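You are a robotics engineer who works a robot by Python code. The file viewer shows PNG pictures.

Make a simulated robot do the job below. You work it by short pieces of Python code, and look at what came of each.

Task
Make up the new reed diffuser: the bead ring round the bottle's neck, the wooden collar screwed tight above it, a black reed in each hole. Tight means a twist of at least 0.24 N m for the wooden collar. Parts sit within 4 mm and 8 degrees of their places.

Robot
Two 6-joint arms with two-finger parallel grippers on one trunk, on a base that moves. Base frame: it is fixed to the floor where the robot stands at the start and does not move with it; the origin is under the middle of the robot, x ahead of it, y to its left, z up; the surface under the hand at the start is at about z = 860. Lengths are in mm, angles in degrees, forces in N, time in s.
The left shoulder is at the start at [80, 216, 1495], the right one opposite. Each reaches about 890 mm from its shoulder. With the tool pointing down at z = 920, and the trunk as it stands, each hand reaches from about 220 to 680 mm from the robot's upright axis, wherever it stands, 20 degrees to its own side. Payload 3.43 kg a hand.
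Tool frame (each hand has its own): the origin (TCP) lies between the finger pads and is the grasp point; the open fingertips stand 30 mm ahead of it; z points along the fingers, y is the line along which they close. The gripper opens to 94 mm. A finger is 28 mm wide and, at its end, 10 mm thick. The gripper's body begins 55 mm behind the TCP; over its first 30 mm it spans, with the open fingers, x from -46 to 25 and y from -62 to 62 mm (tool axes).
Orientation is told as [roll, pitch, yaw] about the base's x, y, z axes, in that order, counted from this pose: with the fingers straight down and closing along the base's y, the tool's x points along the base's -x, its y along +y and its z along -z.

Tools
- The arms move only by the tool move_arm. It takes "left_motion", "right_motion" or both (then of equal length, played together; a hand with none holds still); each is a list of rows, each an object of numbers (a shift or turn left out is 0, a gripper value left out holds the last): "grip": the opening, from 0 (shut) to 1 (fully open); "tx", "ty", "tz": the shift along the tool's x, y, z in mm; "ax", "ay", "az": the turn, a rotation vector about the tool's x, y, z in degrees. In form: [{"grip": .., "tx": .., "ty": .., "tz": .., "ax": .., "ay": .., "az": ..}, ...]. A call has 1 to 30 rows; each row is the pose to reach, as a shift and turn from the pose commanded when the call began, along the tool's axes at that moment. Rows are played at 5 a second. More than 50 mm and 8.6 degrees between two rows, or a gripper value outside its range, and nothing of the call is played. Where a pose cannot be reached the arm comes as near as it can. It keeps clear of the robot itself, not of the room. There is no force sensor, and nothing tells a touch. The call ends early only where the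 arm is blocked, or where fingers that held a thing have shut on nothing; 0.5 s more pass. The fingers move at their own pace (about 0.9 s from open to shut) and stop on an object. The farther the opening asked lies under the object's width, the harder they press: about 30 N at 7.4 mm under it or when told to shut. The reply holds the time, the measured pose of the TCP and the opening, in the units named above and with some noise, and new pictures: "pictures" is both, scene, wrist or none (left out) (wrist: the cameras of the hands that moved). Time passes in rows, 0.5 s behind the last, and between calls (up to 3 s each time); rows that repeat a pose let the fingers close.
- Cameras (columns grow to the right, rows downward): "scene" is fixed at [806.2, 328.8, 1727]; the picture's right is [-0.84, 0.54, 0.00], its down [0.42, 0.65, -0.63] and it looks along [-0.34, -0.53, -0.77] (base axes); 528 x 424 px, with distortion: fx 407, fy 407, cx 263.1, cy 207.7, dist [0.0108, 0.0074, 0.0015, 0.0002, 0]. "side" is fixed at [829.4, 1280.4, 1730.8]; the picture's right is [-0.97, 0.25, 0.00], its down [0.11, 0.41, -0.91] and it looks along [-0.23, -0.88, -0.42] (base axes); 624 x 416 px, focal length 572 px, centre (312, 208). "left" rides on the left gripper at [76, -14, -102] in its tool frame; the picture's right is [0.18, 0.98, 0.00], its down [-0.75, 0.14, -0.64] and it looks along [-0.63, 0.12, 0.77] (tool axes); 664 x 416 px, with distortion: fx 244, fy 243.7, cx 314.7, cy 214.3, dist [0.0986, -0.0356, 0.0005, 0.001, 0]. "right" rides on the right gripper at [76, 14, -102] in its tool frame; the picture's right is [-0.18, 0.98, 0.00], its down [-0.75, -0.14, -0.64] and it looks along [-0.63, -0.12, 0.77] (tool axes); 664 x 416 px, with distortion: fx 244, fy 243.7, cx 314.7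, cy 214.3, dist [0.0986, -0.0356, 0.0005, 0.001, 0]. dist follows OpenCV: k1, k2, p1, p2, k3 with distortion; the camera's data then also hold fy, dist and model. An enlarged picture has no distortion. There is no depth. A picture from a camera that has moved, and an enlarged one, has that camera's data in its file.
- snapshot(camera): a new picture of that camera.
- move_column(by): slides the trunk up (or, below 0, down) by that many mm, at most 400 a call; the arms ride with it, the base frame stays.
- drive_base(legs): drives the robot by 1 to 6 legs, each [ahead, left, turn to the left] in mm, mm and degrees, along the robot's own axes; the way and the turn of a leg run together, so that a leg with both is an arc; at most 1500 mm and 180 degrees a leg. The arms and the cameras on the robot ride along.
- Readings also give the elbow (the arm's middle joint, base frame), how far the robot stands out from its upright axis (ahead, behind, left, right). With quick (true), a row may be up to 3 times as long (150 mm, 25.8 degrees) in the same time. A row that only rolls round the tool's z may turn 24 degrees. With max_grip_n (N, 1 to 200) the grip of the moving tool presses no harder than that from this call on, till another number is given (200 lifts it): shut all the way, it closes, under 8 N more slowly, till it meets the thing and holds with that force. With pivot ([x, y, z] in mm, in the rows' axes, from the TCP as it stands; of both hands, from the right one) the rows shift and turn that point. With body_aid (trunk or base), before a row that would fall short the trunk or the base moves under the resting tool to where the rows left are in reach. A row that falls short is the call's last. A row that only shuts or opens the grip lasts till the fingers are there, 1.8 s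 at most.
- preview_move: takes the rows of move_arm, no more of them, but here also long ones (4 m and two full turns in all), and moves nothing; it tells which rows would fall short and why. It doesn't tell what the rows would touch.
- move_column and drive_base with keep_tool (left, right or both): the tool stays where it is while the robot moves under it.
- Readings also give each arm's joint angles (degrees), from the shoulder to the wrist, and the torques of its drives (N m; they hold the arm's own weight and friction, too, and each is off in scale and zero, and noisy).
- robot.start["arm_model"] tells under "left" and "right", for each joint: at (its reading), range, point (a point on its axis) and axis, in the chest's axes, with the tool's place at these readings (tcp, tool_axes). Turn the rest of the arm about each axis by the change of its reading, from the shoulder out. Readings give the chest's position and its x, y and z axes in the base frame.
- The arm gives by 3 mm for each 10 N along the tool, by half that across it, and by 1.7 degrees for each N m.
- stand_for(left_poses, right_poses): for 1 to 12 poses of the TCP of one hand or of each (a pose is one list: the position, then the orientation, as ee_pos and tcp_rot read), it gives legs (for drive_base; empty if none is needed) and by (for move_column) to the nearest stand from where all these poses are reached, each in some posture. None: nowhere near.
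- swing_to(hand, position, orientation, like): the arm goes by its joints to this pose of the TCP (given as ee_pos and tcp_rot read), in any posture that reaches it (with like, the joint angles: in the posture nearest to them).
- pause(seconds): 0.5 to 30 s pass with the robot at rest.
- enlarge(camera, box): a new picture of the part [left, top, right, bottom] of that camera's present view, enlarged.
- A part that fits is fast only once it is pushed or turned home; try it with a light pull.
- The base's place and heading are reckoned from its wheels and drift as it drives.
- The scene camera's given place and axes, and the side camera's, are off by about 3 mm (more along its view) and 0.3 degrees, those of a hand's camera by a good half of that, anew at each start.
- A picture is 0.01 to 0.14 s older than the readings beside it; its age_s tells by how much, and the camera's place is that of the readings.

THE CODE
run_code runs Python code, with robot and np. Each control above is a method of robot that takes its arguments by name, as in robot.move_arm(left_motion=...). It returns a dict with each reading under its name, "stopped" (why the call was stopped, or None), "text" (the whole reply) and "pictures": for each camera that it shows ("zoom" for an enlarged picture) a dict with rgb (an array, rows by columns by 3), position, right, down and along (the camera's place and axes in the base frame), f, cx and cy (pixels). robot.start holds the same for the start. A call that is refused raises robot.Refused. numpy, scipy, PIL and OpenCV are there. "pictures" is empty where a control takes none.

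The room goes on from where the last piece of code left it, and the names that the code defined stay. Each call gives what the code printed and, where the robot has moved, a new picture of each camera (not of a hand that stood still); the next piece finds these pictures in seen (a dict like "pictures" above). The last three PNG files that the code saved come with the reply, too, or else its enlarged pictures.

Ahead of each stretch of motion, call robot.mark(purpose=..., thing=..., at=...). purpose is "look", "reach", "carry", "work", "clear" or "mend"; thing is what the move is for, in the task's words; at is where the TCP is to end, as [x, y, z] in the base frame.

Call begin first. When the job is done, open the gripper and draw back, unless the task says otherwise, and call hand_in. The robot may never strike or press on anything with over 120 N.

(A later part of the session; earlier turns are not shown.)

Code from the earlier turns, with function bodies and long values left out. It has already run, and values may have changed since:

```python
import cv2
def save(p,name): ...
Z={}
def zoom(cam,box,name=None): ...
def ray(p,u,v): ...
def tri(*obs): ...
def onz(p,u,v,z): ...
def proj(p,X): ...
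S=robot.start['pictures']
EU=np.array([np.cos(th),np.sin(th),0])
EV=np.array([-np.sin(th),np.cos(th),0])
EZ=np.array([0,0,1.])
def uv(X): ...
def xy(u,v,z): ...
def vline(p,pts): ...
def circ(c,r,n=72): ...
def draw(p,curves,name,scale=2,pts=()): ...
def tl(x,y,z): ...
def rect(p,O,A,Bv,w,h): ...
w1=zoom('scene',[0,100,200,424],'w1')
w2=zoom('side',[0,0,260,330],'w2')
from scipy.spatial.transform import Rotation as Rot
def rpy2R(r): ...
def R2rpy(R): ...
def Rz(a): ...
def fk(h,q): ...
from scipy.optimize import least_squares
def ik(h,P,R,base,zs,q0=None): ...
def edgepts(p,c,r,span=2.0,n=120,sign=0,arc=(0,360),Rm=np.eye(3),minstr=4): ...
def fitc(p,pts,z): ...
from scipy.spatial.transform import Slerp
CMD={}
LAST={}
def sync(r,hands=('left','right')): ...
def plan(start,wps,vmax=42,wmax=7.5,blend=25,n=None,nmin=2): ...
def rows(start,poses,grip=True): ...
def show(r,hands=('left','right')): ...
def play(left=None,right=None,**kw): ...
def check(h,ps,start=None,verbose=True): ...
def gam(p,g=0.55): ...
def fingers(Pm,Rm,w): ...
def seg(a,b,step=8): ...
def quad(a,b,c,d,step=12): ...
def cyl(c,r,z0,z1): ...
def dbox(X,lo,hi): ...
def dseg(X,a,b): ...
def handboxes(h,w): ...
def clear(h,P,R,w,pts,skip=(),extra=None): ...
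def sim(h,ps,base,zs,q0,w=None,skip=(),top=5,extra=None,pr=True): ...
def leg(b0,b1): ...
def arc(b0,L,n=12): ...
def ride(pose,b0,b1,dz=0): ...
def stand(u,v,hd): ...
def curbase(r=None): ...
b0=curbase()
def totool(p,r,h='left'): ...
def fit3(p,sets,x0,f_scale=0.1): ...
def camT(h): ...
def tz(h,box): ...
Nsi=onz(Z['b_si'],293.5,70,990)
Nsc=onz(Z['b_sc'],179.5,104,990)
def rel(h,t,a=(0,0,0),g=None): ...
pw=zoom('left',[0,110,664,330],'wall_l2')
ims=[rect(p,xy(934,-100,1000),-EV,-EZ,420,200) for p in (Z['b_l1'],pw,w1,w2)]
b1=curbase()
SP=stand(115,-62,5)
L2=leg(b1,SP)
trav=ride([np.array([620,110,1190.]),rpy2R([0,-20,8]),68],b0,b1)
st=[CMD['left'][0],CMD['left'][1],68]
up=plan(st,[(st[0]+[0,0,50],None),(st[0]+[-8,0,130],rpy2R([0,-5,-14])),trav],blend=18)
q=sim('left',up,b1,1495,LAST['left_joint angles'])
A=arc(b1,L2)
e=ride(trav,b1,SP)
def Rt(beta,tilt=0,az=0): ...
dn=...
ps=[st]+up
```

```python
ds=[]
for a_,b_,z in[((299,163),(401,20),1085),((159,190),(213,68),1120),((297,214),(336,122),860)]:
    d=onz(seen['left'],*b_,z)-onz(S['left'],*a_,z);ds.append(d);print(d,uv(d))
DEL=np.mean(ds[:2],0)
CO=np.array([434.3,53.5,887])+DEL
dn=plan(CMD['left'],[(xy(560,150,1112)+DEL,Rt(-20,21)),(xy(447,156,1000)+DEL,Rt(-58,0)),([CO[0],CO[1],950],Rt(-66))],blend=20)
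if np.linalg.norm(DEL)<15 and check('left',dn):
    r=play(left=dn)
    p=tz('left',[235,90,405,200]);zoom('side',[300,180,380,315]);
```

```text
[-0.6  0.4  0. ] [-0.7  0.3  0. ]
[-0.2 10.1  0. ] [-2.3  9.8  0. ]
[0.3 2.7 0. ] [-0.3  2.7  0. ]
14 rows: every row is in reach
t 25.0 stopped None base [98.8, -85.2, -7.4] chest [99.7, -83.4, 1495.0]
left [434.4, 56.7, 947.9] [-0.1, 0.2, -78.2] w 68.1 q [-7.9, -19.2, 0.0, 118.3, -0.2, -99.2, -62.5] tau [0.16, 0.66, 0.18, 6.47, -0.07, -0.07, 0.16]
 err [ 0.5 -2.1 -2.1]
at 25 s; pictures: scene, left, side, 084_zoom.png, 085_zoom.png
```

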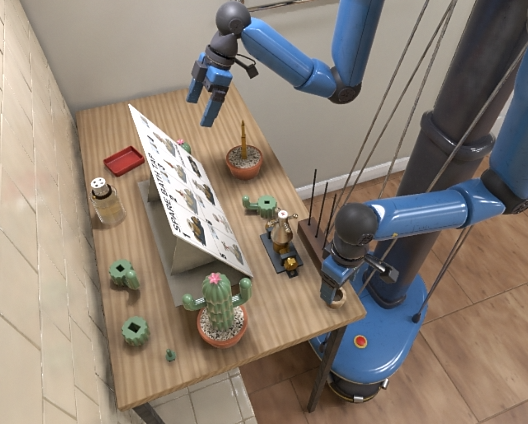

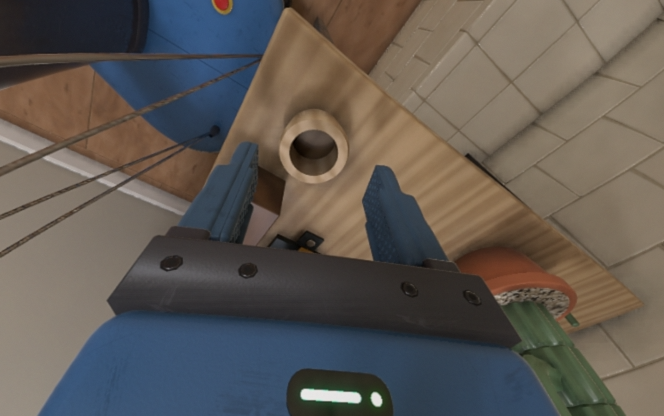

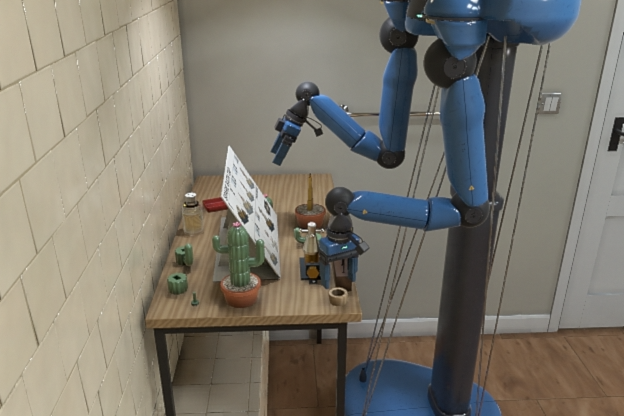

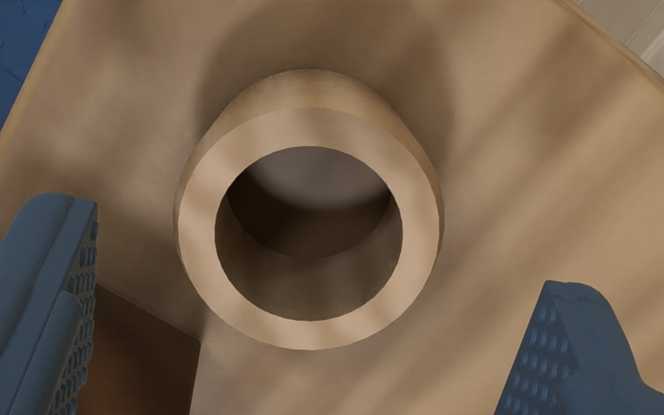

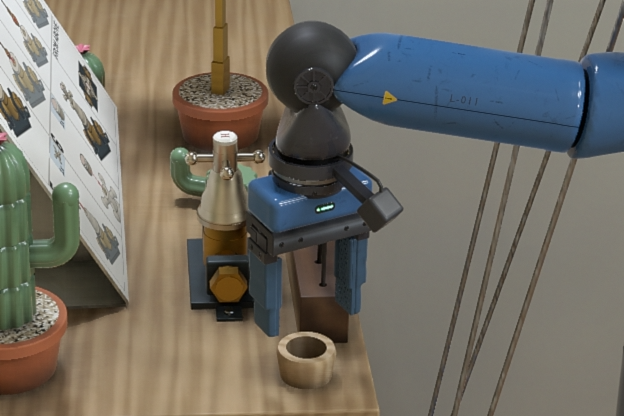

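```python
cc=onz(p,309,232,62)
e=edgepts(p,cc,17.7,span=1.5,sign=1);e0=edgepts(p,cc,24.5,span=1.2,sign=-1,arc=(80,280),minstr=2)
for z in(58,60,62,64):print(z,fitc(p,e,z),fitc(p,e0,z))
c3,_=fit3(p,[(e,0,17.72),(e0,0,24.47)],cc);print(c3)
eb=edgepts(p,c3+[0,0,27],22.5,span=2,arc=(-55,35),minstr=1)
for dz in (25,26,27,28):print(dz,fitc(p,eb,c3[2]+dz))
if abs(c3[0])<8 and abs(c3[1])<8 and 56<c3[2]<66:
    ps=plan(CMD['left'],[rel('left',[c3[0]+0.5,c3[1],c3[2]-10.5],g=62)],vmax=22)
    ps+=[[ps[-1][0],ps[-1][1],0.]]
    if check('left',ps):
        r=play(left=ps)
        pc=tz('left',[245,135,385,235])
```

```text
58 (array([-1.33, -0.57, 17.31]), 0.03, 111) (array([-1.41, -0.58, 23.91]), 0.02, 73)
60 (array([-2.29, -0.4 , 17.53]), 0.03, 111) (array([-2.38, -0.41, 24.21]), 0.02, 73)
62 (array([-3.26, -0.23, 17.75]), 0.03, 111) (array([-3.34, -0.24, 24.51]), 0.02, 73)
64 (array([-4.23, -0.07, 17.96]), 0.03, 111) (array([-4.31, -0.07, 24.81]), 0.02, 73)
[-3.11 -0.27 61.66]
25 (array([-1.98, -0.48, 22.05]), 0.02, 120)
26 (array([-2.4 , -0.41, 22.17]), 0.02, 120)
27 (array([-2.81, -0.34, 22.28]), 0.02, 120)
28 (array([-3.22, -0.27, 22.4 ]), 0.02, 120)
6 rows: every row is in reach
t 27.6 stopped None base [98.8, -85.2, -7.4] chest [99.4, -83.3, 1495.0]
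left [434.2, 54.1, 897.0] [-0.1, 0.1, -78.2] w 50.5 q [-8.2, -18.7, 0.0, 108.8, -0.1, -90.3, -62.1] tau [-0.35, 0.67, 0.22, 6.06, -0.18, 0.03, 0.16]
 err [ 0.  -2.  -1.8]
at 28 s; pictures: scene, left, side, 089_zoom.png
```

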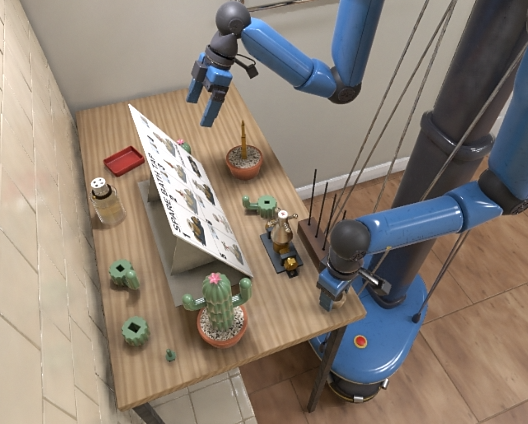

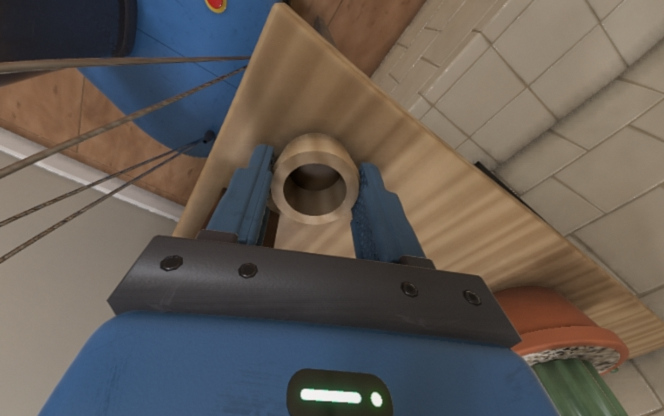

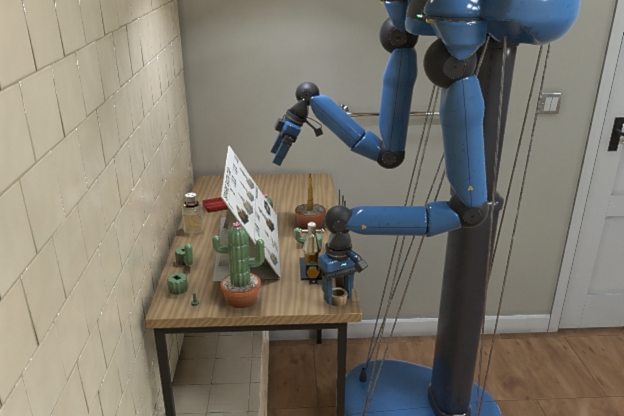

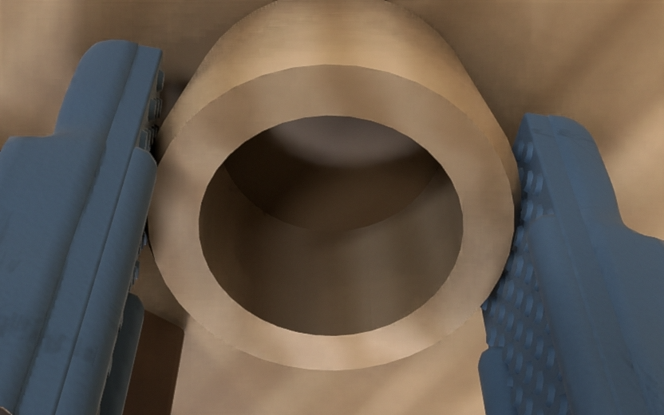

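```python
def collarfit(p,z0=10.5):
    cc=onz(p,331,225,z0)
    e=edgepts(p,cc,17.7,span=1.8,sign=1);c,_=fit3(p,[(e,0,17.72)],cc)
    e=edgepts(p,c,17.7,span=0.6,sign=1);e0=edgepts(p,c,24.47,span=0.6,minstr=1.5)
    o=np.array(p['position']);D=[np.array([ray(p,u,v)[1] for u,v in s]) for s in(e,e0)]
    def f(x):
        n=np.array([x[3],x[4],1.]);out=[]
        for d,rr in zip(D,(17.72,x[5])):
            P=o+d*(((x[:3]-o)@n)/(d@n))[:,None];out.append(np.linalg.norm(P-x[:3],axis=1)-rr)
        return np.concatenate(out)
    s=least_squares(f,[*c,0,0,24.47],loss='cauchy',f_scale=0.05)
    return c,s.x[:3].round(2),np.degrees(s.x[3:5]).round(2),s.x[5].round(2)
print(collarfit(pc))
bP=curbase()
def rob(X): return (Rz(-bP[2])@(np.array(X)-[bP[0],bP[1],0])).round(0)
X=tri((seen['left'],208,138),(seen['side'],362,379));print('anchor R',X,rob(X[0]))
def plane(p,a,b):
    o,d1=ray(p,*a);_,d2=ray(p,*b);n=np.cross(d1,d2);return n/np.linalg.norm(n),o
zs_=zoom('side',[330,100,560,400],'cab_si');zl_=zoom('left',[0,30,290,290],'cab_l')
BU=np.array([860.,-290.])
def hold(yaw,tilt,back=0,z=912,short=10):
    zt=np.cos(np.radians(tilt))*(np.cos(np.radians(yaw))*EV+np.sin(np.radians(yaw))*EU)-np.sin(np.radians(tilt))*EZ
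    xt=EZ-zt*(zt@EZ);xt/=np.linalg.norm(xt);R=np.stack([xt,np.cross(zt,xt),zt],1)
    return [xy(*BU,z)-zt*(short+back),R,90]
for S2u in[(185,-300,0),(185,-330,0),(185,-300,-8)]:
  S2=stand(*S2u)
  for zs in(1410,):
    print('==',S2u,zs)
    sim('right',[hold(22,15,b) for b in(90,60,30,0)],S2,zs,[0,30,0,40,-80,-60,-100],top=5)
    sim('left',[[xy(*BU,1004),Rt(b),62] for b in range(-100,101,25)],S2,zs,[-3,40,0,50,0,-90,-70],top=4)
```

```text
(array([-0.78,  0.08, 10.99]), array([-0.93,  0.1 , 11.21]), array([-0.27,  0.21]), np.float64(24.48))
anchor R (array([ 219.6, -296.6,  244.6]), [3.4, 3.4]) [ 148. -195.  245.]
== (185, -300, 0) 1410
right ikerr 0 qmin [  -3.6   24.8    0.    21.6 -101.7   60.6 -115.1] qmax [  5.6  39.4   0.   52.5 -91.6  71.2 -98.6] 
   [('wall', (11, 'f+', 3)), ('tray', (18, 'box', 2)), ('table', (25, 'box', 3)), ('strut', (35, 'f-', 3)), ('card', (48, 'fore', 3))]
left ikerr 0 qmin [-19.1  52.5   0.   42.2   0.  -94.8 -80.9] qmax [-19.1  52.6   0.   42.2   0.  -94.8 119.1] 
   [('wall', (14, 'body', 1)), ('card', (26, 'cam', 3)), ('strut', (38, 'cam', 3)), ('table', (114, 'f+', 0))]
== (185, -330, 0) 1410
right ikerr 0 qmin [  -6.9   24.3    0.    14.  -101.3   57.8 -119.7] qmax [  2.1  43.1   0.   53.2 -87.5  67.9 -97.5] 
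   [('wall', (11, 'f+', 3)), ('tray', (18, 'box', 2)), ('table', (25, 'box', 3)), ('strut', (35, 'f-', 3)), ('card', (53, 'fore', 3))]
left ikerr 0 qmin [-16.5  49.9   0.   47.4   0.  -97.4 -83.5] qmax [-16.4  49.9   0.   47.5   0.  -97.3 116.4] 
   [('wall', (14, 'body', 1)), ('card', (26, 'cam', 3)), ('strut', (38, 'cam', 3)), ('table', (114, 'f+', 0))]
== (185, -300, -8) 1410
right ikerr 18.9 qmin [ -12.7   32.7    0.    12.5  -99.5   57.8 -118.9] qmax [  -3.7   45.3    0.    39.   -89.5   68.9 -104.1] 
   [('wall', (11, 'f+', 3)), ('tray', (18, 'box', 2)), ('table', (25, 'box', 3)), ('strut', (35, 'f-', 3)), ('card', (46, 'fore', 3))]
left ikerr 0 qmin [ -10.8   44.3    0.    58.     0.  -102.4  -81.2] qmax [ -10.8   44.3    0.    58.1    0.  -102.4  118.8] 
   [('wall', (14, 'body', 1)), ('card', (15, 'fore', 8)), ('strut', (37, 'fore', 0)), ('table', (114, 'f+', 0))]
at 28 s; pictures: 091_zoom.png, 092_zoom.png
```

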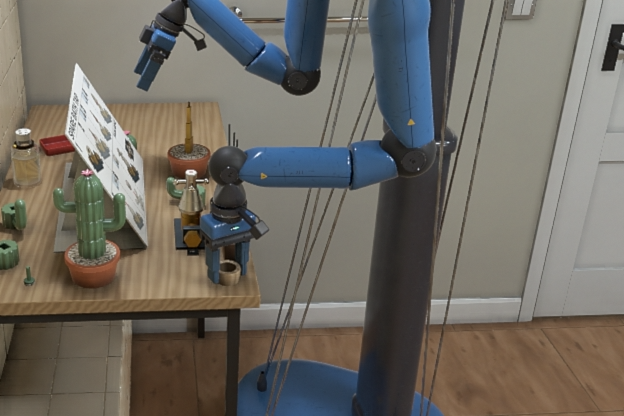

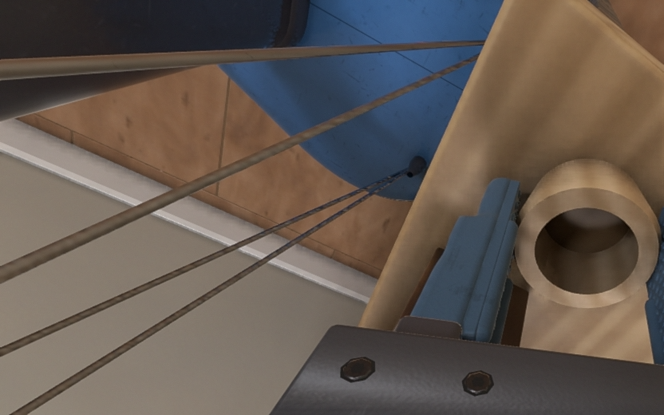

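```python
sl={'A':((266,362),(352,0)),'B':((268,362),(373,75)),'C':((267,416),(360,0)),'D':((272,416),(374,88))}
hl={'L1':((483,42),(0,68)),'L2':((476,58),(0,274)),'R1':((405,172),(0,351)),'R2':((405,174),(12,412))}
for a_,b_ in[('A','R1'),('A','R2'),('B','R1'),('B','R2'),('C','L1'),('C','L2'),('D','L1'),('D','L2')]:
    n1,o1=plane(zs_,*sl[a_]);n2,o2=plane(zl_,*hl[b_])
    print(a_,b_,[rob(np.linalg.solve([n1,n2,EZ],[n1@o1,n2@o2,z])) for z in(250,850,1100)])
S2=stand(183,-288,0);L3=leg(bP,S2);print(L3)
T2=[xy(830,-283,1192),Rt(40,9,-15),0.]
trav2=ride(T2,S2,bP)
st=CMD['left']
up=plan(st,[(st[0]+xy(6,8,45),Rt(-64)),(xy(460,172,1005),Rt(-42,3)),(xy(565,160,1128),Rt(-5,22)),(xy(680,70,1185),Rt(28,20,-10)),trav2],blend=20)
q=sim('left',up,bP,1495,LAST['left_joint angles'],51,skip=('table','edge'))
A=arc(bP,L3);sim('left',[ride(trav2,bP,b) for b in A],A,1495,q[-1],51);sim('right',[ride(CMD['right'],bP,b) for b in A],A,1495,LAST['right_joint angles'])
eL=ride(trav2,bP,S2,-95);eR=ride(CMD['right'],bP,S2,-95);print(uv(eL[0]),uv(eR[0]))
H=hold(24,15);H[2]=86
def mid(Ra,Rb,s): return Slerp([0,1],Rot.from_matrix([Ra,Rb]))(s).as_matrix()
pr_=plan(eR,[(xy(765,-520,1005),mid(eR[1],H[1],0.75),90),(xy(812,-415,955),H[1],86),(H[0]-H[1][:,2]*70,None),H],blend=20)
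sim('right',pr_,S2,1400,LAST['right_joint angles'],top=7)
pl=plan(eL,[(xy(*BU,1045),Rt(100))],n=len(pr_));sim('left',pl,S2,1400,q[-1],51)
check('left',up)
```

```text
A R1 [array([ 163., -166.,  250.]), array([140.,  20., 850.]), array([ 130.,   98., 1100.])]
A R2 [array([ 168., -153.,  250.]), array([106., -72., 850.]), array([  79.,  -38., 1100.])]
B R1 [array([ 178., -147.,  250.]), array([  35., -116.,  850.]), array([ -25., -104., 1100.])]
B R2 [array([ 197., -106.,  250.]), array([-106., -415.,  850.]), array([-232., -544., 1100.])]
C L1 [array([228., 103., 250.]), array([167., 157., 850.]), array([ 141.,  179., 1100.])]
C L2 [array([229., 105., 250.]), array([127.,  51., 850.]), array([  84.,   29., 1100.])]
D L1 [array([229., 104., 250.]), array([115., 123., 850.]), array([  67.,  131., 1100.])]
D L2 [array([230., 106., 250.]), array([ 26., -71., 850.]), array([ -59., -145., 1100.])]
[59.97809696170618, -229.6261967483562, -4.2588320503063795]
left ikerr 0 qmin [ -20.7  -18.8    0.    76.    -1.5 -114.6  -62.3] qmax [ -1.6  44.7   0.  129.5   2.2 -91.9  60.2] 
   [('block', (23, 'f-', 0)), ('reed4', (29, 'fore', 0)), ('card', (34, 'f+', 17)), ('cactus', (44, 'f-', 11)), ('reed3', (60, 'fore', 14))]
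left ikerr 0 qmin [ -20.7   44.7    0.    76.    -0.9 -111.8   60.2] qmax [ -20.7   44.7    0.    76.    -0.9 -111.8   60.2] 
   [('card', (36, 'f+', 0)), ('wall', (59, 'body', 11)), ('strut', (70, 'f+', 2)), ('cactus', (111, 'f+', 0)), ('reed4', (113, 'upper', 0))]
right ikerr 0 qmin [  17.4   -4.9    0.   135.6    8.1 -104.7  -13.5] qmax [  17.4   -4.9    0.   135.6    8.1 -104.7  -13.5] 
   [('card', (96, 'f+', 6)), ('spike', (108, 'f+', 1)), ('strut', (122, 'f+', 3)), ('cact2', (185, 'f+', 10)), ('bar', (192, 'fore', 11))]
[ 830. -283. 1097.] [ 614.2 -584.3 1032.7]
right ikerr 10.6 qmin [  -2.7   -3.9    0.    34.6    8.5 -115.   -11.8] qmax [ 21.6  33.7   0.  134.8  84.7 -60.1  87. ] 
   [('wall', (13, 'f+', 23)), ('tray', (18, 'box', 22)), ('table', (25, 'box', 23)), ('strut', (35, 'f-', 21)), ('card', (43, 'fore', 23)), ('cact2', (56, 'fore', 22)), ('spike', (117, 'fore', 23))]
left ikerr 0 qmin [ -20.8   44.8    0.    47.1   -1.8 -111.7   60.9] qmax [ -20.    54.7    0.    75.8    0.  -101.8  120. ] 
   [('wall', (15, 'body', 23)), ('card', (40, 'body', 4)), ('strut', (63, 'body', 8)), ('reed1', (120, 'upper', 0)), ('tap', (146, 'upper', 0))]
19 rows: every row is in reach
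at 28 s; pictures: scene, side
```

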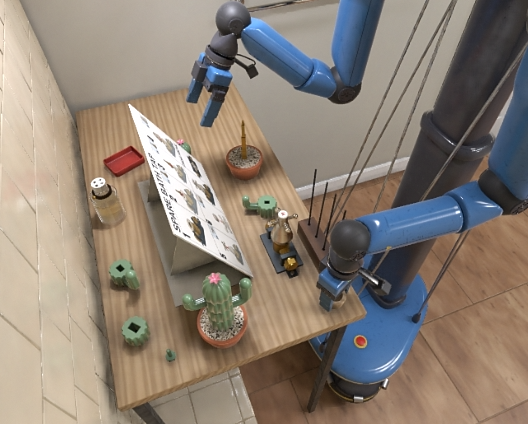

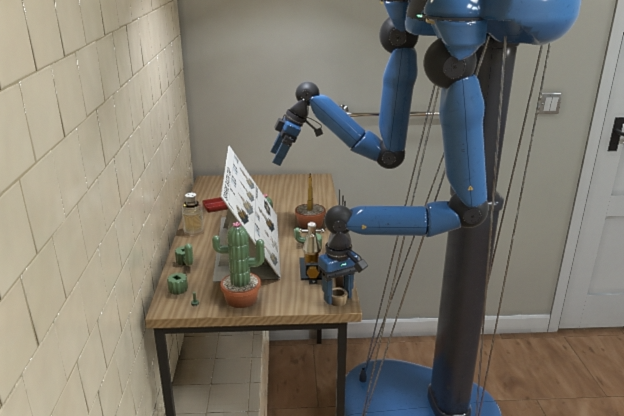

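```python
robot.mark(purpose='carry',thing='wooden collar',at=[781,-460,1030])
r=play(left=up)
if r['stopped'] is None and r['left_grip_width']>45 and abs(r['left_ee_pos'][2]-1192)<6:
    r=robot.drive_base(legs=[L3]);show(r);print(curbase(),uv([*curbase()[:2],0]),uv(r['left_ee_pos']))
    if r['stopped'] is None and abs(uv(r['left_ee_pos'])[0]-830)<12:
        r=robot.move_column(by=-95);show(r)
    sync(r)
```

```text
t 32.5 stopped None base [98.8, -85.2, -7.4] chest [99.5, -83.4, 1495.0]
left [743.2, -168.7, 1191.9] [-7.2, -5.2, 32.3] w 50.5 q [-21.0, 45.0, 0.0, 75.5, -1.1, -111.6, 60.2] tau [-0.69, 20.74, 0.14, 5.65, -0.16, 0.29, 0.15]
 err [ 2.  -3.2 -0.1]
t 34.8 stopped None base [114.6, -320.4, -11.9] chest [120.0, -322.9, 1495.5]
left [754.9, -454.5, 1190.4] [-7.1, -5.4, 28.2] w 50.5 q [-21.0, 45.1, 0.0, 75.4, -1.1, -111.6, 60.2] tau [0.07, 20.25, 0.22, 5.97, -0.19, 0.12, 0.16]
right [480.1, -703.3, 1126.0] [0.3, -26.9, -12.0] w 94.0 q [18.1, -4.9, 0.0, 135.5, 8.5, -104.7, -14.0] tau [0.02, 6.34, 0.07, 8.47, 0.23, 0.69, -0.02]
(120.0, -322.9, -11.870657388443359) [ 184.5 -290.9    0. ] [ 832.9 -287.6 1190.4]
t 36.5 stopped None base [114.6, -319.9, -11.8] chest [120.2, -319.2, 1400.0]
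left [754.3, -451.2, 1097.3] [-7.2, -5.2, 28.2] w 50.5 q [-21.0, 45.2, 0.0, 75.4, -1.1, -111.7, 60.3] tau [-0.32, 19.52, 0.14, 5.53, -0.15, 0.32, 0.1]
right [480.1, -701.2, 1031.7] [0.1, -27.0, -11.9] w 94.0 q [18.0, -4.9, 0.0, 135.6, 8.5, -104.7, -14.0] tau [0.2, 5.32, 0.0, 8.17, 0.1, 0.9, -0.03]
at 37 s; pictures: scene, right, left, side
```

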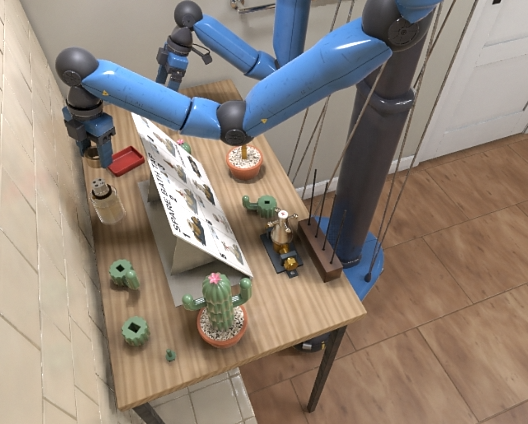

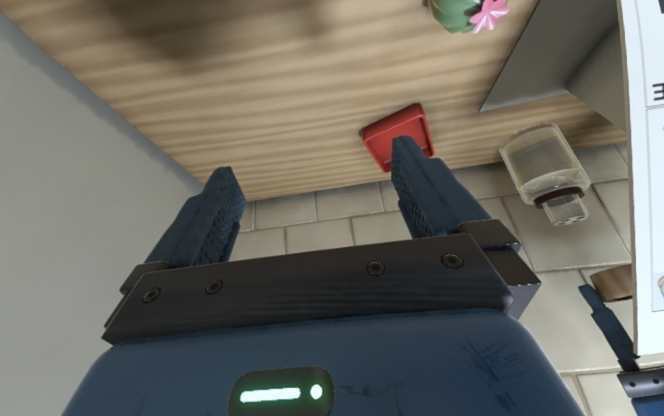

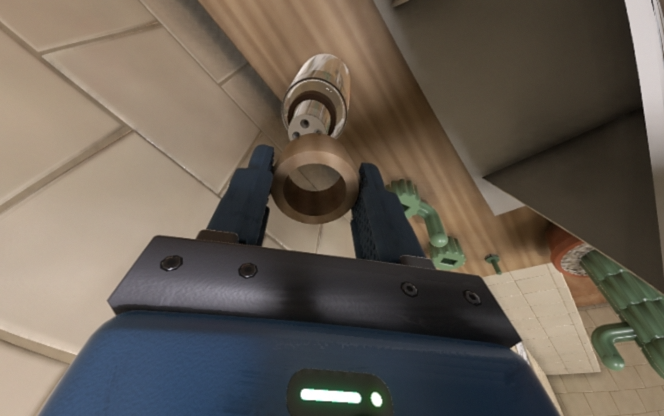

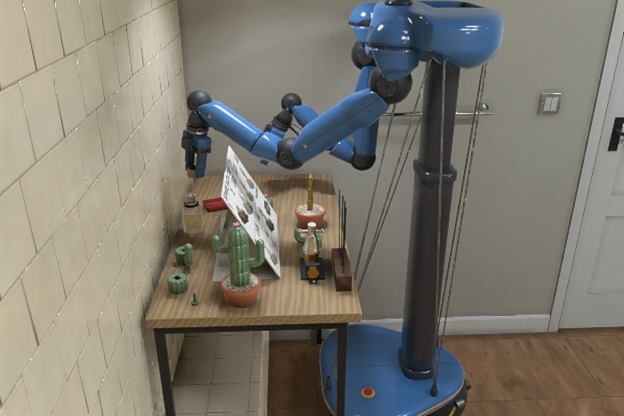

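```python
pc=tz('left',[245,135,385,235]);print(collarfit(gam(pc)))
def wz(h,box,name=None):
    p=zoom(h,box);P,R,_=CMD[h];t=camT(h);q=dict(p)
    print('cam diff',(P+R@t['position']-p['position']).round(1))
    q['position']=(P+R@t['position']+p['position'])/2
    if name:Z[name]=q
    return q
a=wz('left',[265,85,365,150]);b=wz('right',[510,165,630,240])
cc=onz(seen['left'],308,131,992);print(cc,uv(cc))
draw(gam(a),[circ(cc,17)],'o1.png');draw(gam(b),[circ(cc,17)],'o2.png');
```

```text
(array([-0.85,  0.08, 11.04]), array([-0.92,  0.08, 11.19]), array([-0.18,  0.23]), np.float64(24.47))
cam diff [-1.4 -1.5 -0.4]
cam diff [ 0.4 -2.1  0. ]
[ 777.6 -458.6  992. ] [ 856.  -286.9  992. ]
at 37 s; pictures: o1.png, o2.png
```

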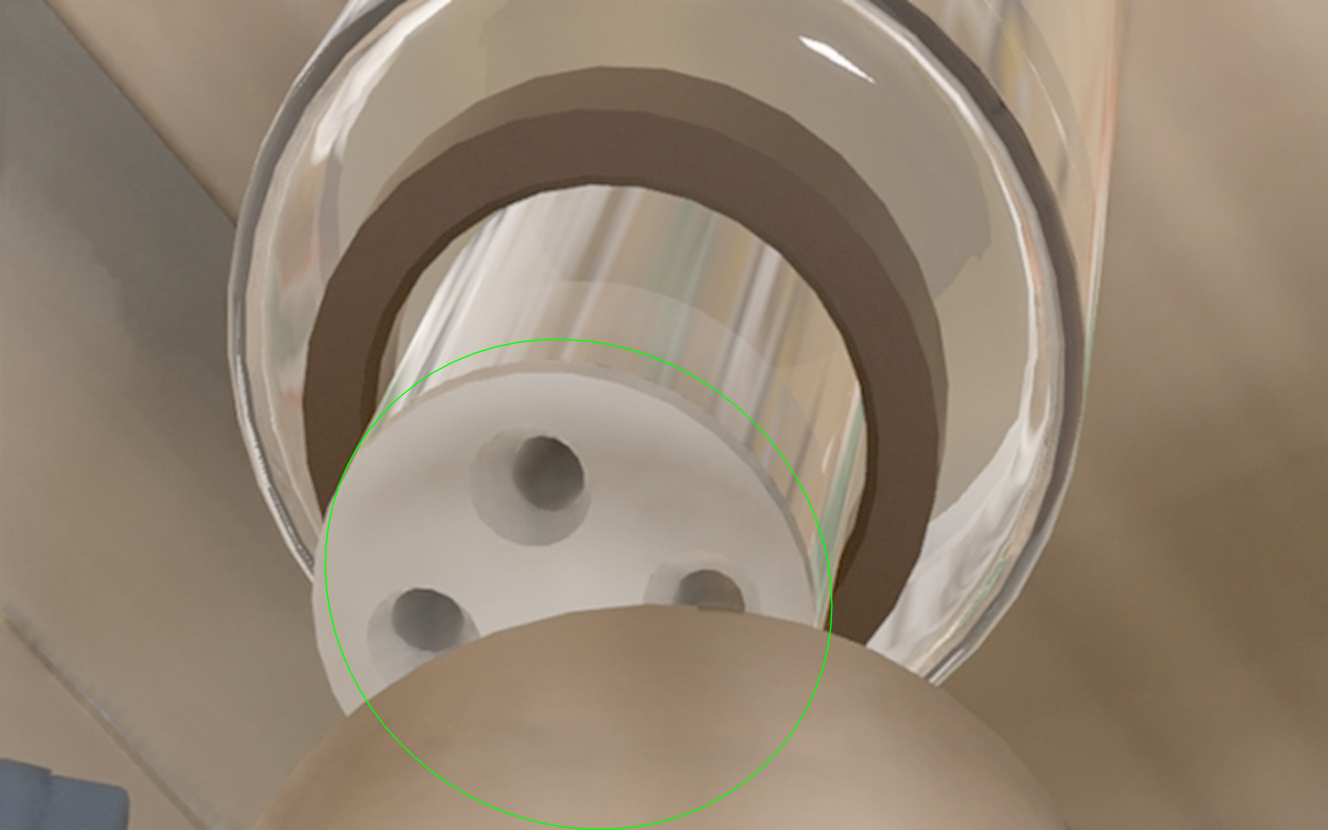

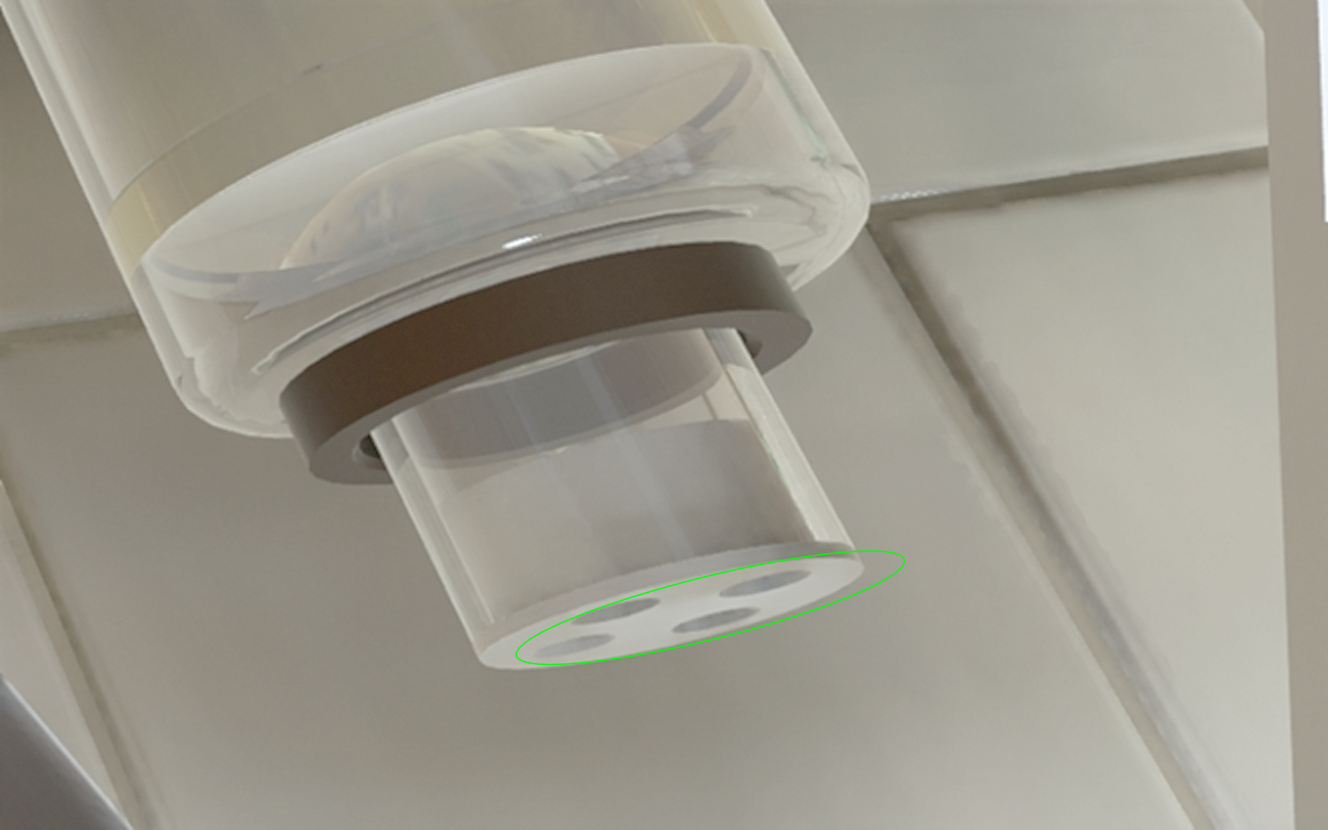

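```python
X=tri((a,282.5,305),(b,337,306));print(X,uv(X[0]));NK=X[0];BU=uv(NK)[:2]
b2=curbase()
H=hold(24,15);H[2]=86
eR=CMD['right']
def Rh(yaw,tilt,roll=0):
    return hold(yaw,tilt)[1]@Rot.from_euler('z',roll,degrees=True).as_matrix()
qH=ik('right',H[0]-H[1][:,2]*50,H[1],b2,1400,[0,30,0,40,80,-60,80])[0];qs=np.array(LAST['right_joint angles'])
W1=[xy(808,-418,957),H[1],86];q1=ik('right',W1[0],W1[1],b2,1400,qH)[0]
def fkw(h,q,base,zs):
    p,R,_=fk(h,q);M=Rz(base[2]);U,_,Vt=np.linalg.svd(M@R);return M@p+[base[0],base[1],zs],U@Vt
for s in(.25,.5,.75):
    P,R=fkw('right',qs+(q1-qs)*s,b2,1400);print(s,uv(P),R2rpy(R).round())
Rmid=fkw('right',qs+(q1-qs)*.5,b2,1400)[1]
pr_=plan(eR,[(xy(748,-520,1005),Rmid,90),W1,(H[0]-H[1][:,2]*65,None)],blend=20,wmax=8)
sim('right',pr_,b2,1400,LAST['right_joint angles'],top=7)
COL=np.array([-0.88,0.08,11.1]);CH=27.7
Rs=Rt(100)
hov=NK-Rs@(COL+[0,0,CH+14])
pl=plan(CMD['left'],[(hov,Rs)],n=len(pr_));sim('left',pl,b2,1400,LAST['left_joint angles'],51)
print(len(pl),robot.preview_move(left_motion=rows(CMD['left'],pl,False),right_motion=rows(CMD['right'],pr_))['text'])
```

```text
(array([ 779.7, -459.2,  991. ]), [0.9, 0.9]) [ 858.1 -287.1  991. ]
0.25 [ 678.6 -533.4  988.7] [ 28. -17. -36.]
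0.5 [ 726.9 -482.6  963.4] [ 44.   9. -53.]
0.75 [ 767.8 -442.   955.3] [ 47.  43. -68.]
right ikerr 0 qmin [   3.9   -4.     0.    54.5    9.4 -108.2  -12.3] qmax [ 19.1  24.    0.  134.5  78.4 -67.7  87.1] 
   [('tray', (20, 'box', 21)), ('strut', (32, 'f-', 21)), ('wall', (40, 'f+', 21)), ('table', (42, 'box', 21)), ('cact2', (60, 'fore', 21)), ('card', (72, 'body', 20)), ('edge', (118, 'fore', 2))]
left ikerr 0 qmin [ -21.1   45.2    0.    48.1   -1.9 -111.5   61. ] qmax [ -20.2   54.1    0.    74.9    0.  -102.2  120. ] 
   [('wall', (17, 'body', 21)), ('card', (41, 'body', 3)), ('strut', (63, 'body', 6)), ('reed1', (122, 'upper', 0)), ('reed2', (147, 'upper', 0))]
22 every row is in reach
at 37 s; pictures: scene, side
```

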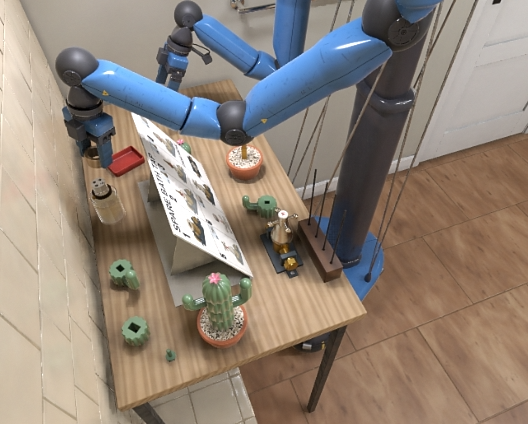

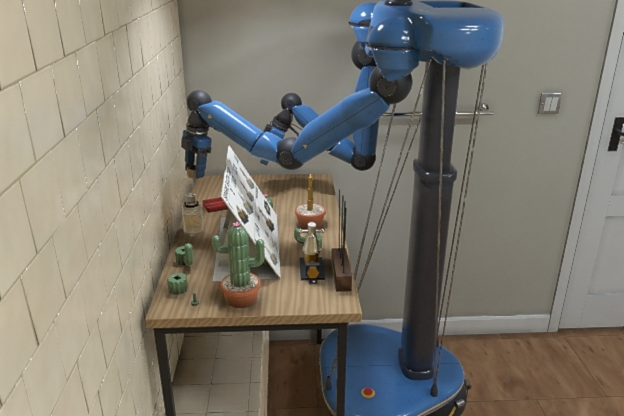

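```python
robot.mark(purpose='reach',thing='bottle',at=H[0].round(1).tolist())
r=play(left=pl,right=pr_)
a=tz('right',[200,40,440,230]);zoom('side',[160,150,240,240],'s1');zoom('scene',[60,115,160,230],'s2');
```

```text
t 42.1 stopped None base [114.6, -319.9, -11.8] chest [120.3, -319.5, 1400.0]
left [779.5, -459.2, 1041.6] [0.0, 0.0, 87.9] w 50.5 q [-20.2, 53.9, 0.0, 48.5, 0.0, -102.4, 119.9] tau [-0.58, 21.9, 0.16, 6.21, -0.18, -0.03, 0.18]
right [736.4, -517.7, 930.4] [0.2, 74.9, -125.9] w 85.0 q [3.8, 23.8, 0.0, 54.7, 78.3, -67.5, 83.5] tau [-0.3, 13.58, -0.04, 9.64, 0.99, -0.16, -0.02]
 err [-0.2  0.9 -2.2]
 err [-0.7  0.1 -1. ]
at 42 s; pictures: scene, right, left, side, 105_zoom.png, 106_zoom.png, 107_zoom.png
```

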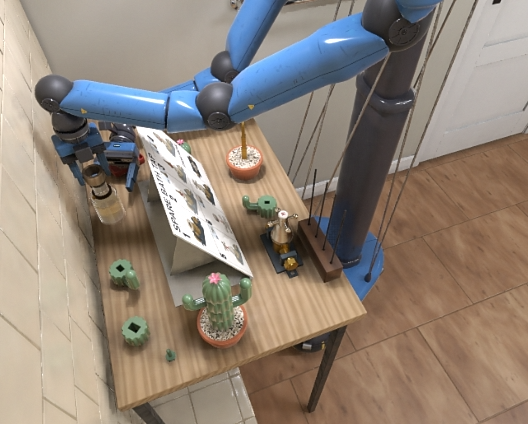

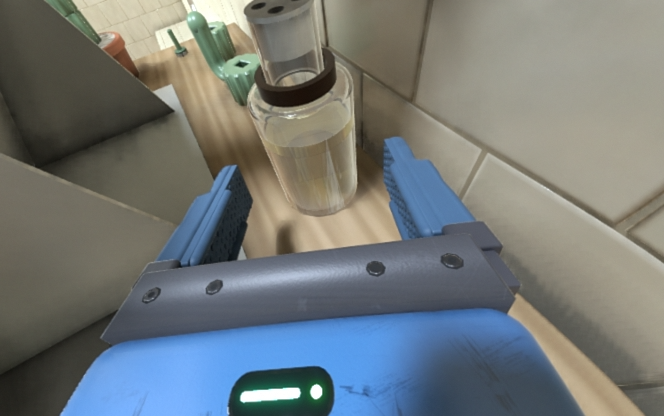

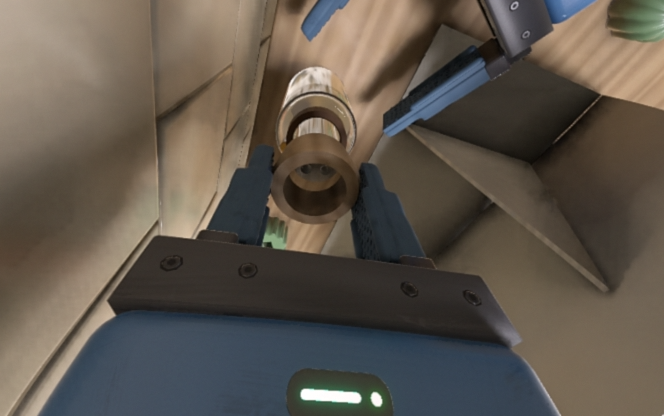

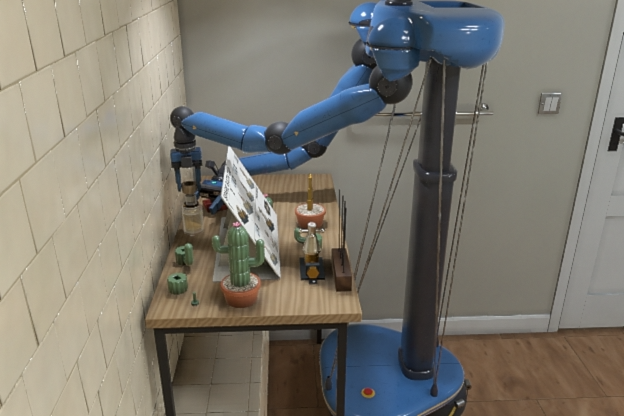

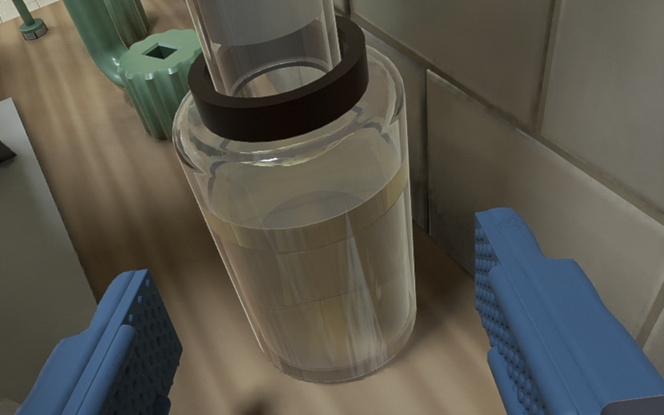

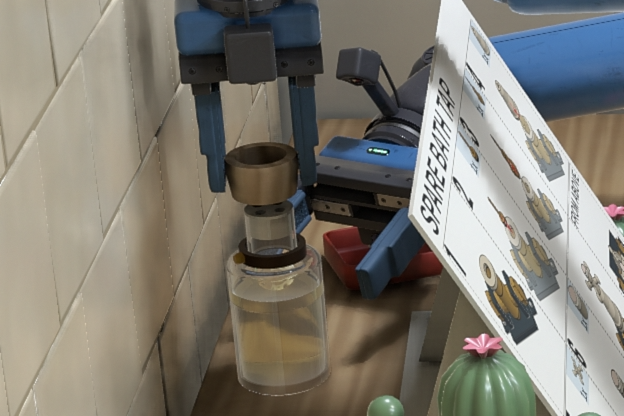

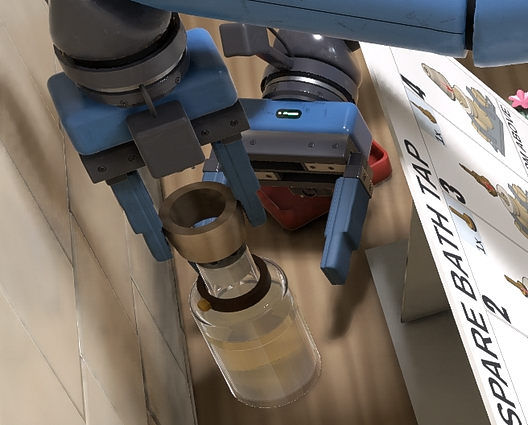

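```python
def T(h,X): return (np.array(X)-CMD[h][0])@CMD[h][1]
cs=[T('right',circ(NK+[0,0,dz],rr)) for dz,rr in[(-24,23.3),(-33,23.3),(-40,34),(-128,34)]]
draw(gam(a,.7),cs+fingers(np.zeros(3),np.eye(3),85),'o1.png');
```

```text
at 42 s; pictures: o1.png
```

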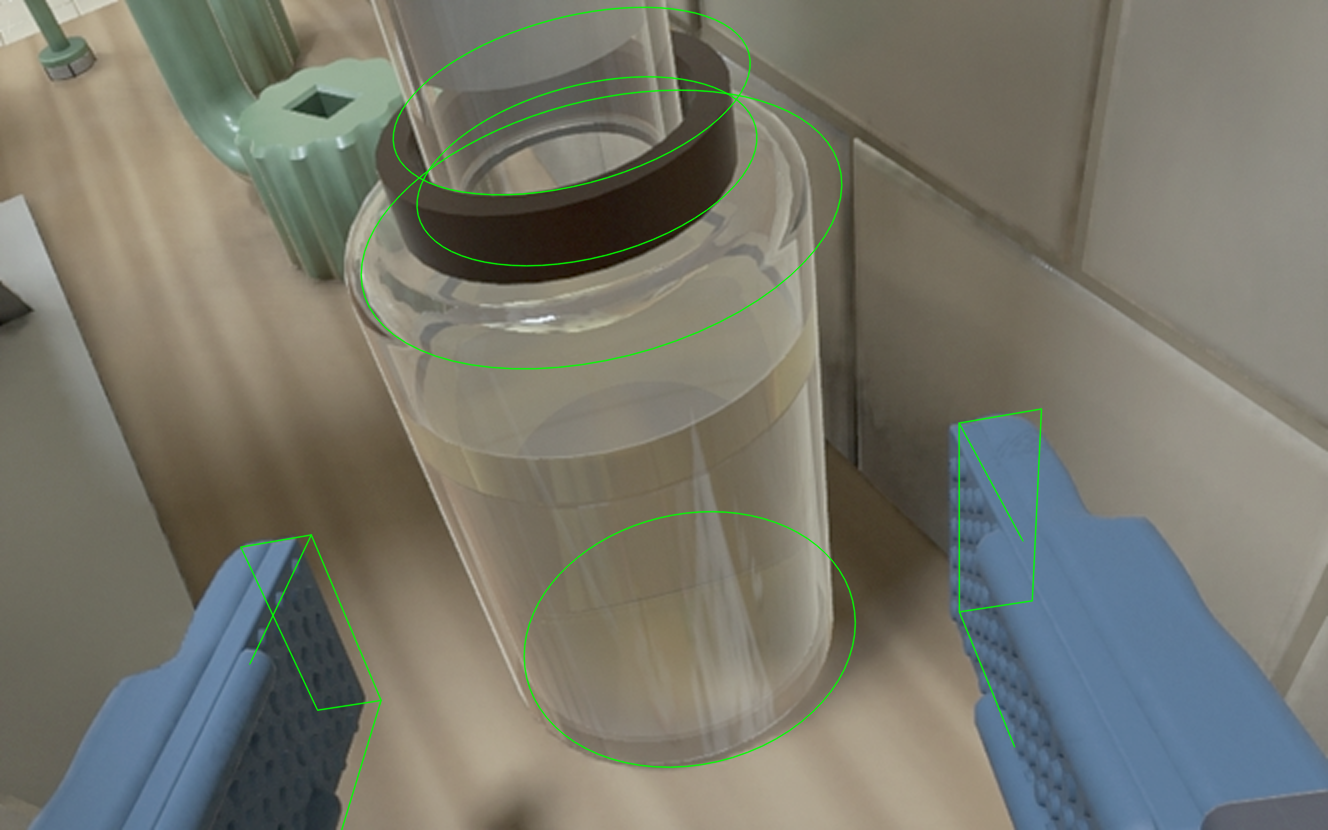

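```python
ps=plan(CMD['right'],[rel('right',[0,-1.2,65],g=82)],vmax=24)
ps+=[[ps[-1][0],ps[-1][1],0.]]
if check('right',ps):
    r=play(right=ps);show(r)
    pc=tz('left',[255,95,385,235]);zoom('side',[165,172,225,218],'s1');zoom('scene',[68,152,128,210],'s2');
```

```text
6 rows: every row is in reach
t 44.7 stopped None base [114.6, -319.9, -11.8] chest [120.6, -319.6, 1400.0]
right [772.6, -465.4, 914.6] [0.6, 75.0, -125.5] w 68.3 q [-2.8, 31.6, 0.0, 38.5, 83.7, -59.9, 75.3] tau [-1.05, 13.63, -0.12, 8.15, 0.62, -0.73, -0.05]
 err [-0.4  0.9  0. ]
t 44.7 stopped None base [114.6, -319.9, -11.8] chest [120.6, -319.6, 1400.0]
left [780.0, -459.6, 1041.1] [0.0, 0.0, 87.9] w 50.5 q [-20.2, 54.0, 0.0, 48.2, 0.0, -102.2, 119.9] tau [-0.55, 22.04, 0.12, 6.36, -0.1, 0.01, 0.14]
right [772.6, -465.4, 914.6] [0.6, 75.0, -125.5] w 68.3 q [-2.8, 31.6, 0.0, 38.5, 83.7, -59.9, 75.3] tau [-1.05, 13.63, -0.12, 8.15, 0.62, -0.73, -0.05]
at 45 s; pictures: scene, right, side, 111_zoom.png, 112_zoom.png, 113_zoom.png
```

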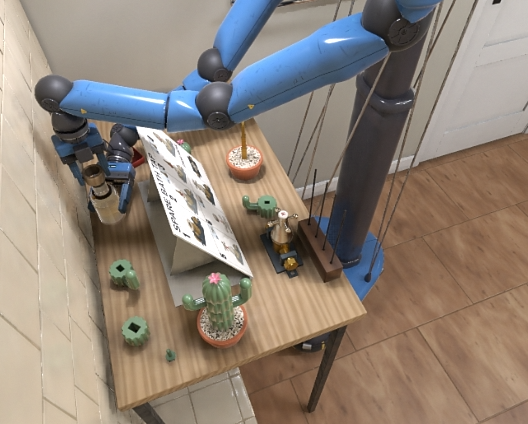

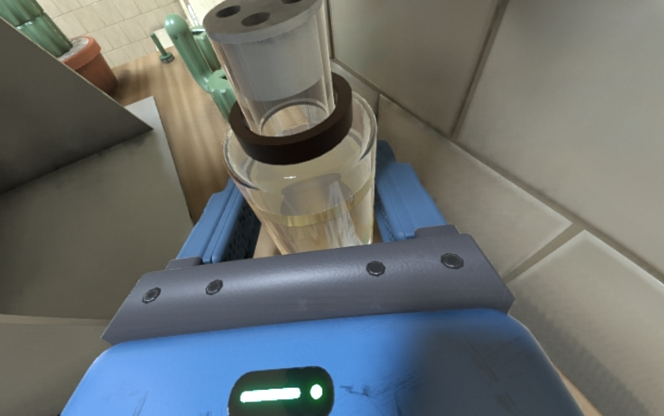

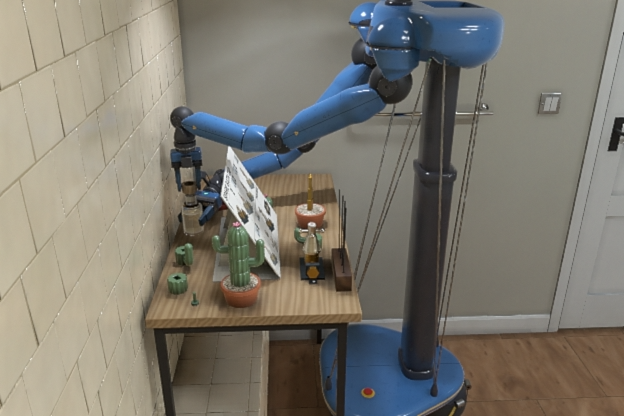

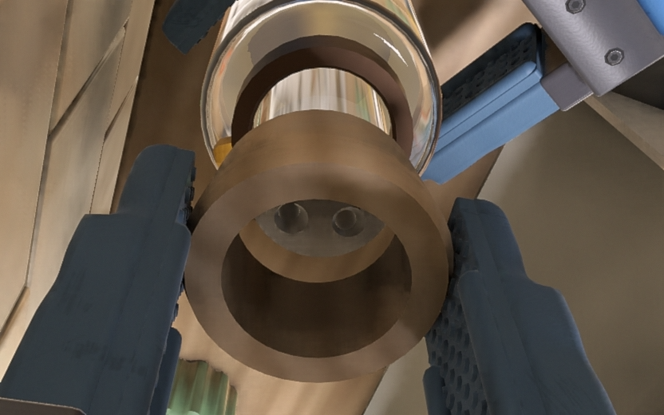

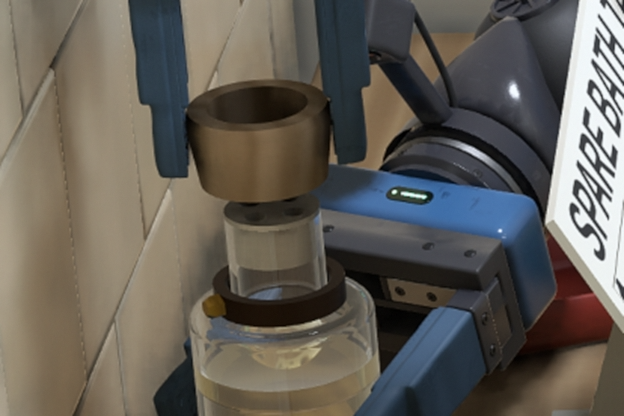

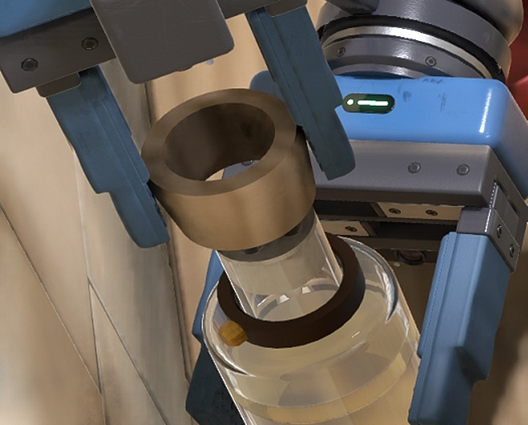

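```python
def fitfix(p,pts,z,rr,c0):
    D=np.array([ray(p,u,v)[1] for u,v in pts]);o=np.array(p['position']);P=o[:2]+D[:,:2]*((z-o[2])/D[:,2:3])
    s=least_squares(lambda x:np.linalg.norm(P-x,axis=1)-rr,np.array(c0[:2],float),loss='cauchy',f_scale=0.15)
    return np.array([*s.x,z]),round(float(np.median(np.abs(s.fun))),2)
def find(p,c,rr,spans=(1.5,0.7),**kw):
    for sp in spans: c,e=fitfix(p,edgepts(p,c,rr,span=sp,**kw),c[2],rr,c)
    return c,e
ph=tz('left',[280,140,352,190])
pb=dict(ph);d=ph['rgb'].astype(float);pb['rgb']=np.repeat(np.clip(200+(d[...,2]-d[...,0])*3,0,255)[...,None],3,2)
c0=fitfix(pc,[(259,221),(280,247),(315,257),(350,252),(384,226)],50,16.8,[0,0])[0]
nh,e=find(pb,c0,16.8,arc=(115,230),sign=-1,minstr=1);print('hand',nh,e)
s1,s2=gam(Z['s1'],.7),gam(Z['s2'],.7)
c1,e1=find(s1,onz(s1,257.5,104,1029),17.72,spans=(2.5,1.2),sign=1,minstr=2);n1,e2=find(s1,onz(s1,271.5,209,990),16.8,spans=(2.5,1.2),sign=1,arc=(10,170),minstr=1.5)
c2,e3=find(s2,onz(s2,219,141,1029),17.72,sign=1,minstr=2);n2,e4=find(s2,Nsc,16.8,sign=1,arc=(40,160),minstr=1.5)
print(uv(n1-c1),uv(n2-c2),e1,e2,e3,e4,'neck moved',uv(n1-Nsi),uv(n2-Nsc))
def solve_rel(items):
    A=np.zeros((3,3));bb=np.zeros(3)
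    for dvec,dirn,w in items:
        dirn=dirn/np.linalg.norm(dirn);M=w*(np.eye(3)-np.outer(dirn,dirn));A+=M;bb+=M@dvec
    x=np.linalg.solve(A,bb)
    return x,[round(float(np.linalg.norm(np.cross(x-dv,dn/np.linalg.norm(dn)))),2) for dv,dn,w in items]
Rl=CMD['left'][1]
x,res=solve_rel([(n1-c1,n1-s1['position'],1),(n2-c2,n2-s2['position'],1),(Rl@(nh-COL),Rl@(nh-ph['position']),2)])
print('tool',(Rl.T@x).round(2),res)
draw(gam(ph),[circ(nh,16.8)],'o1.png');draw(s1,[circ(c1,17.72),circ(n1,16.8)],'o2.png');draw(s2,[circ(c2,17.72),circ(n2,16.8)],'o3.png');
```

```text
hand [-2.53812636  1.7200129  50.        ] 0.03
[ -2.    1.9 -39. ] [ -2.    1.7 -39. ] 0.19 0.1 0.04 0.03 neck moved [ 0.6 -1.9  0. ] [ 0.4 -0.6  0. ]
tool [-1.8   1.68 39.18] [0.02, 0.02, 0.01]
at 45 s; pictures: o1.png, o2.png, o3.png
```

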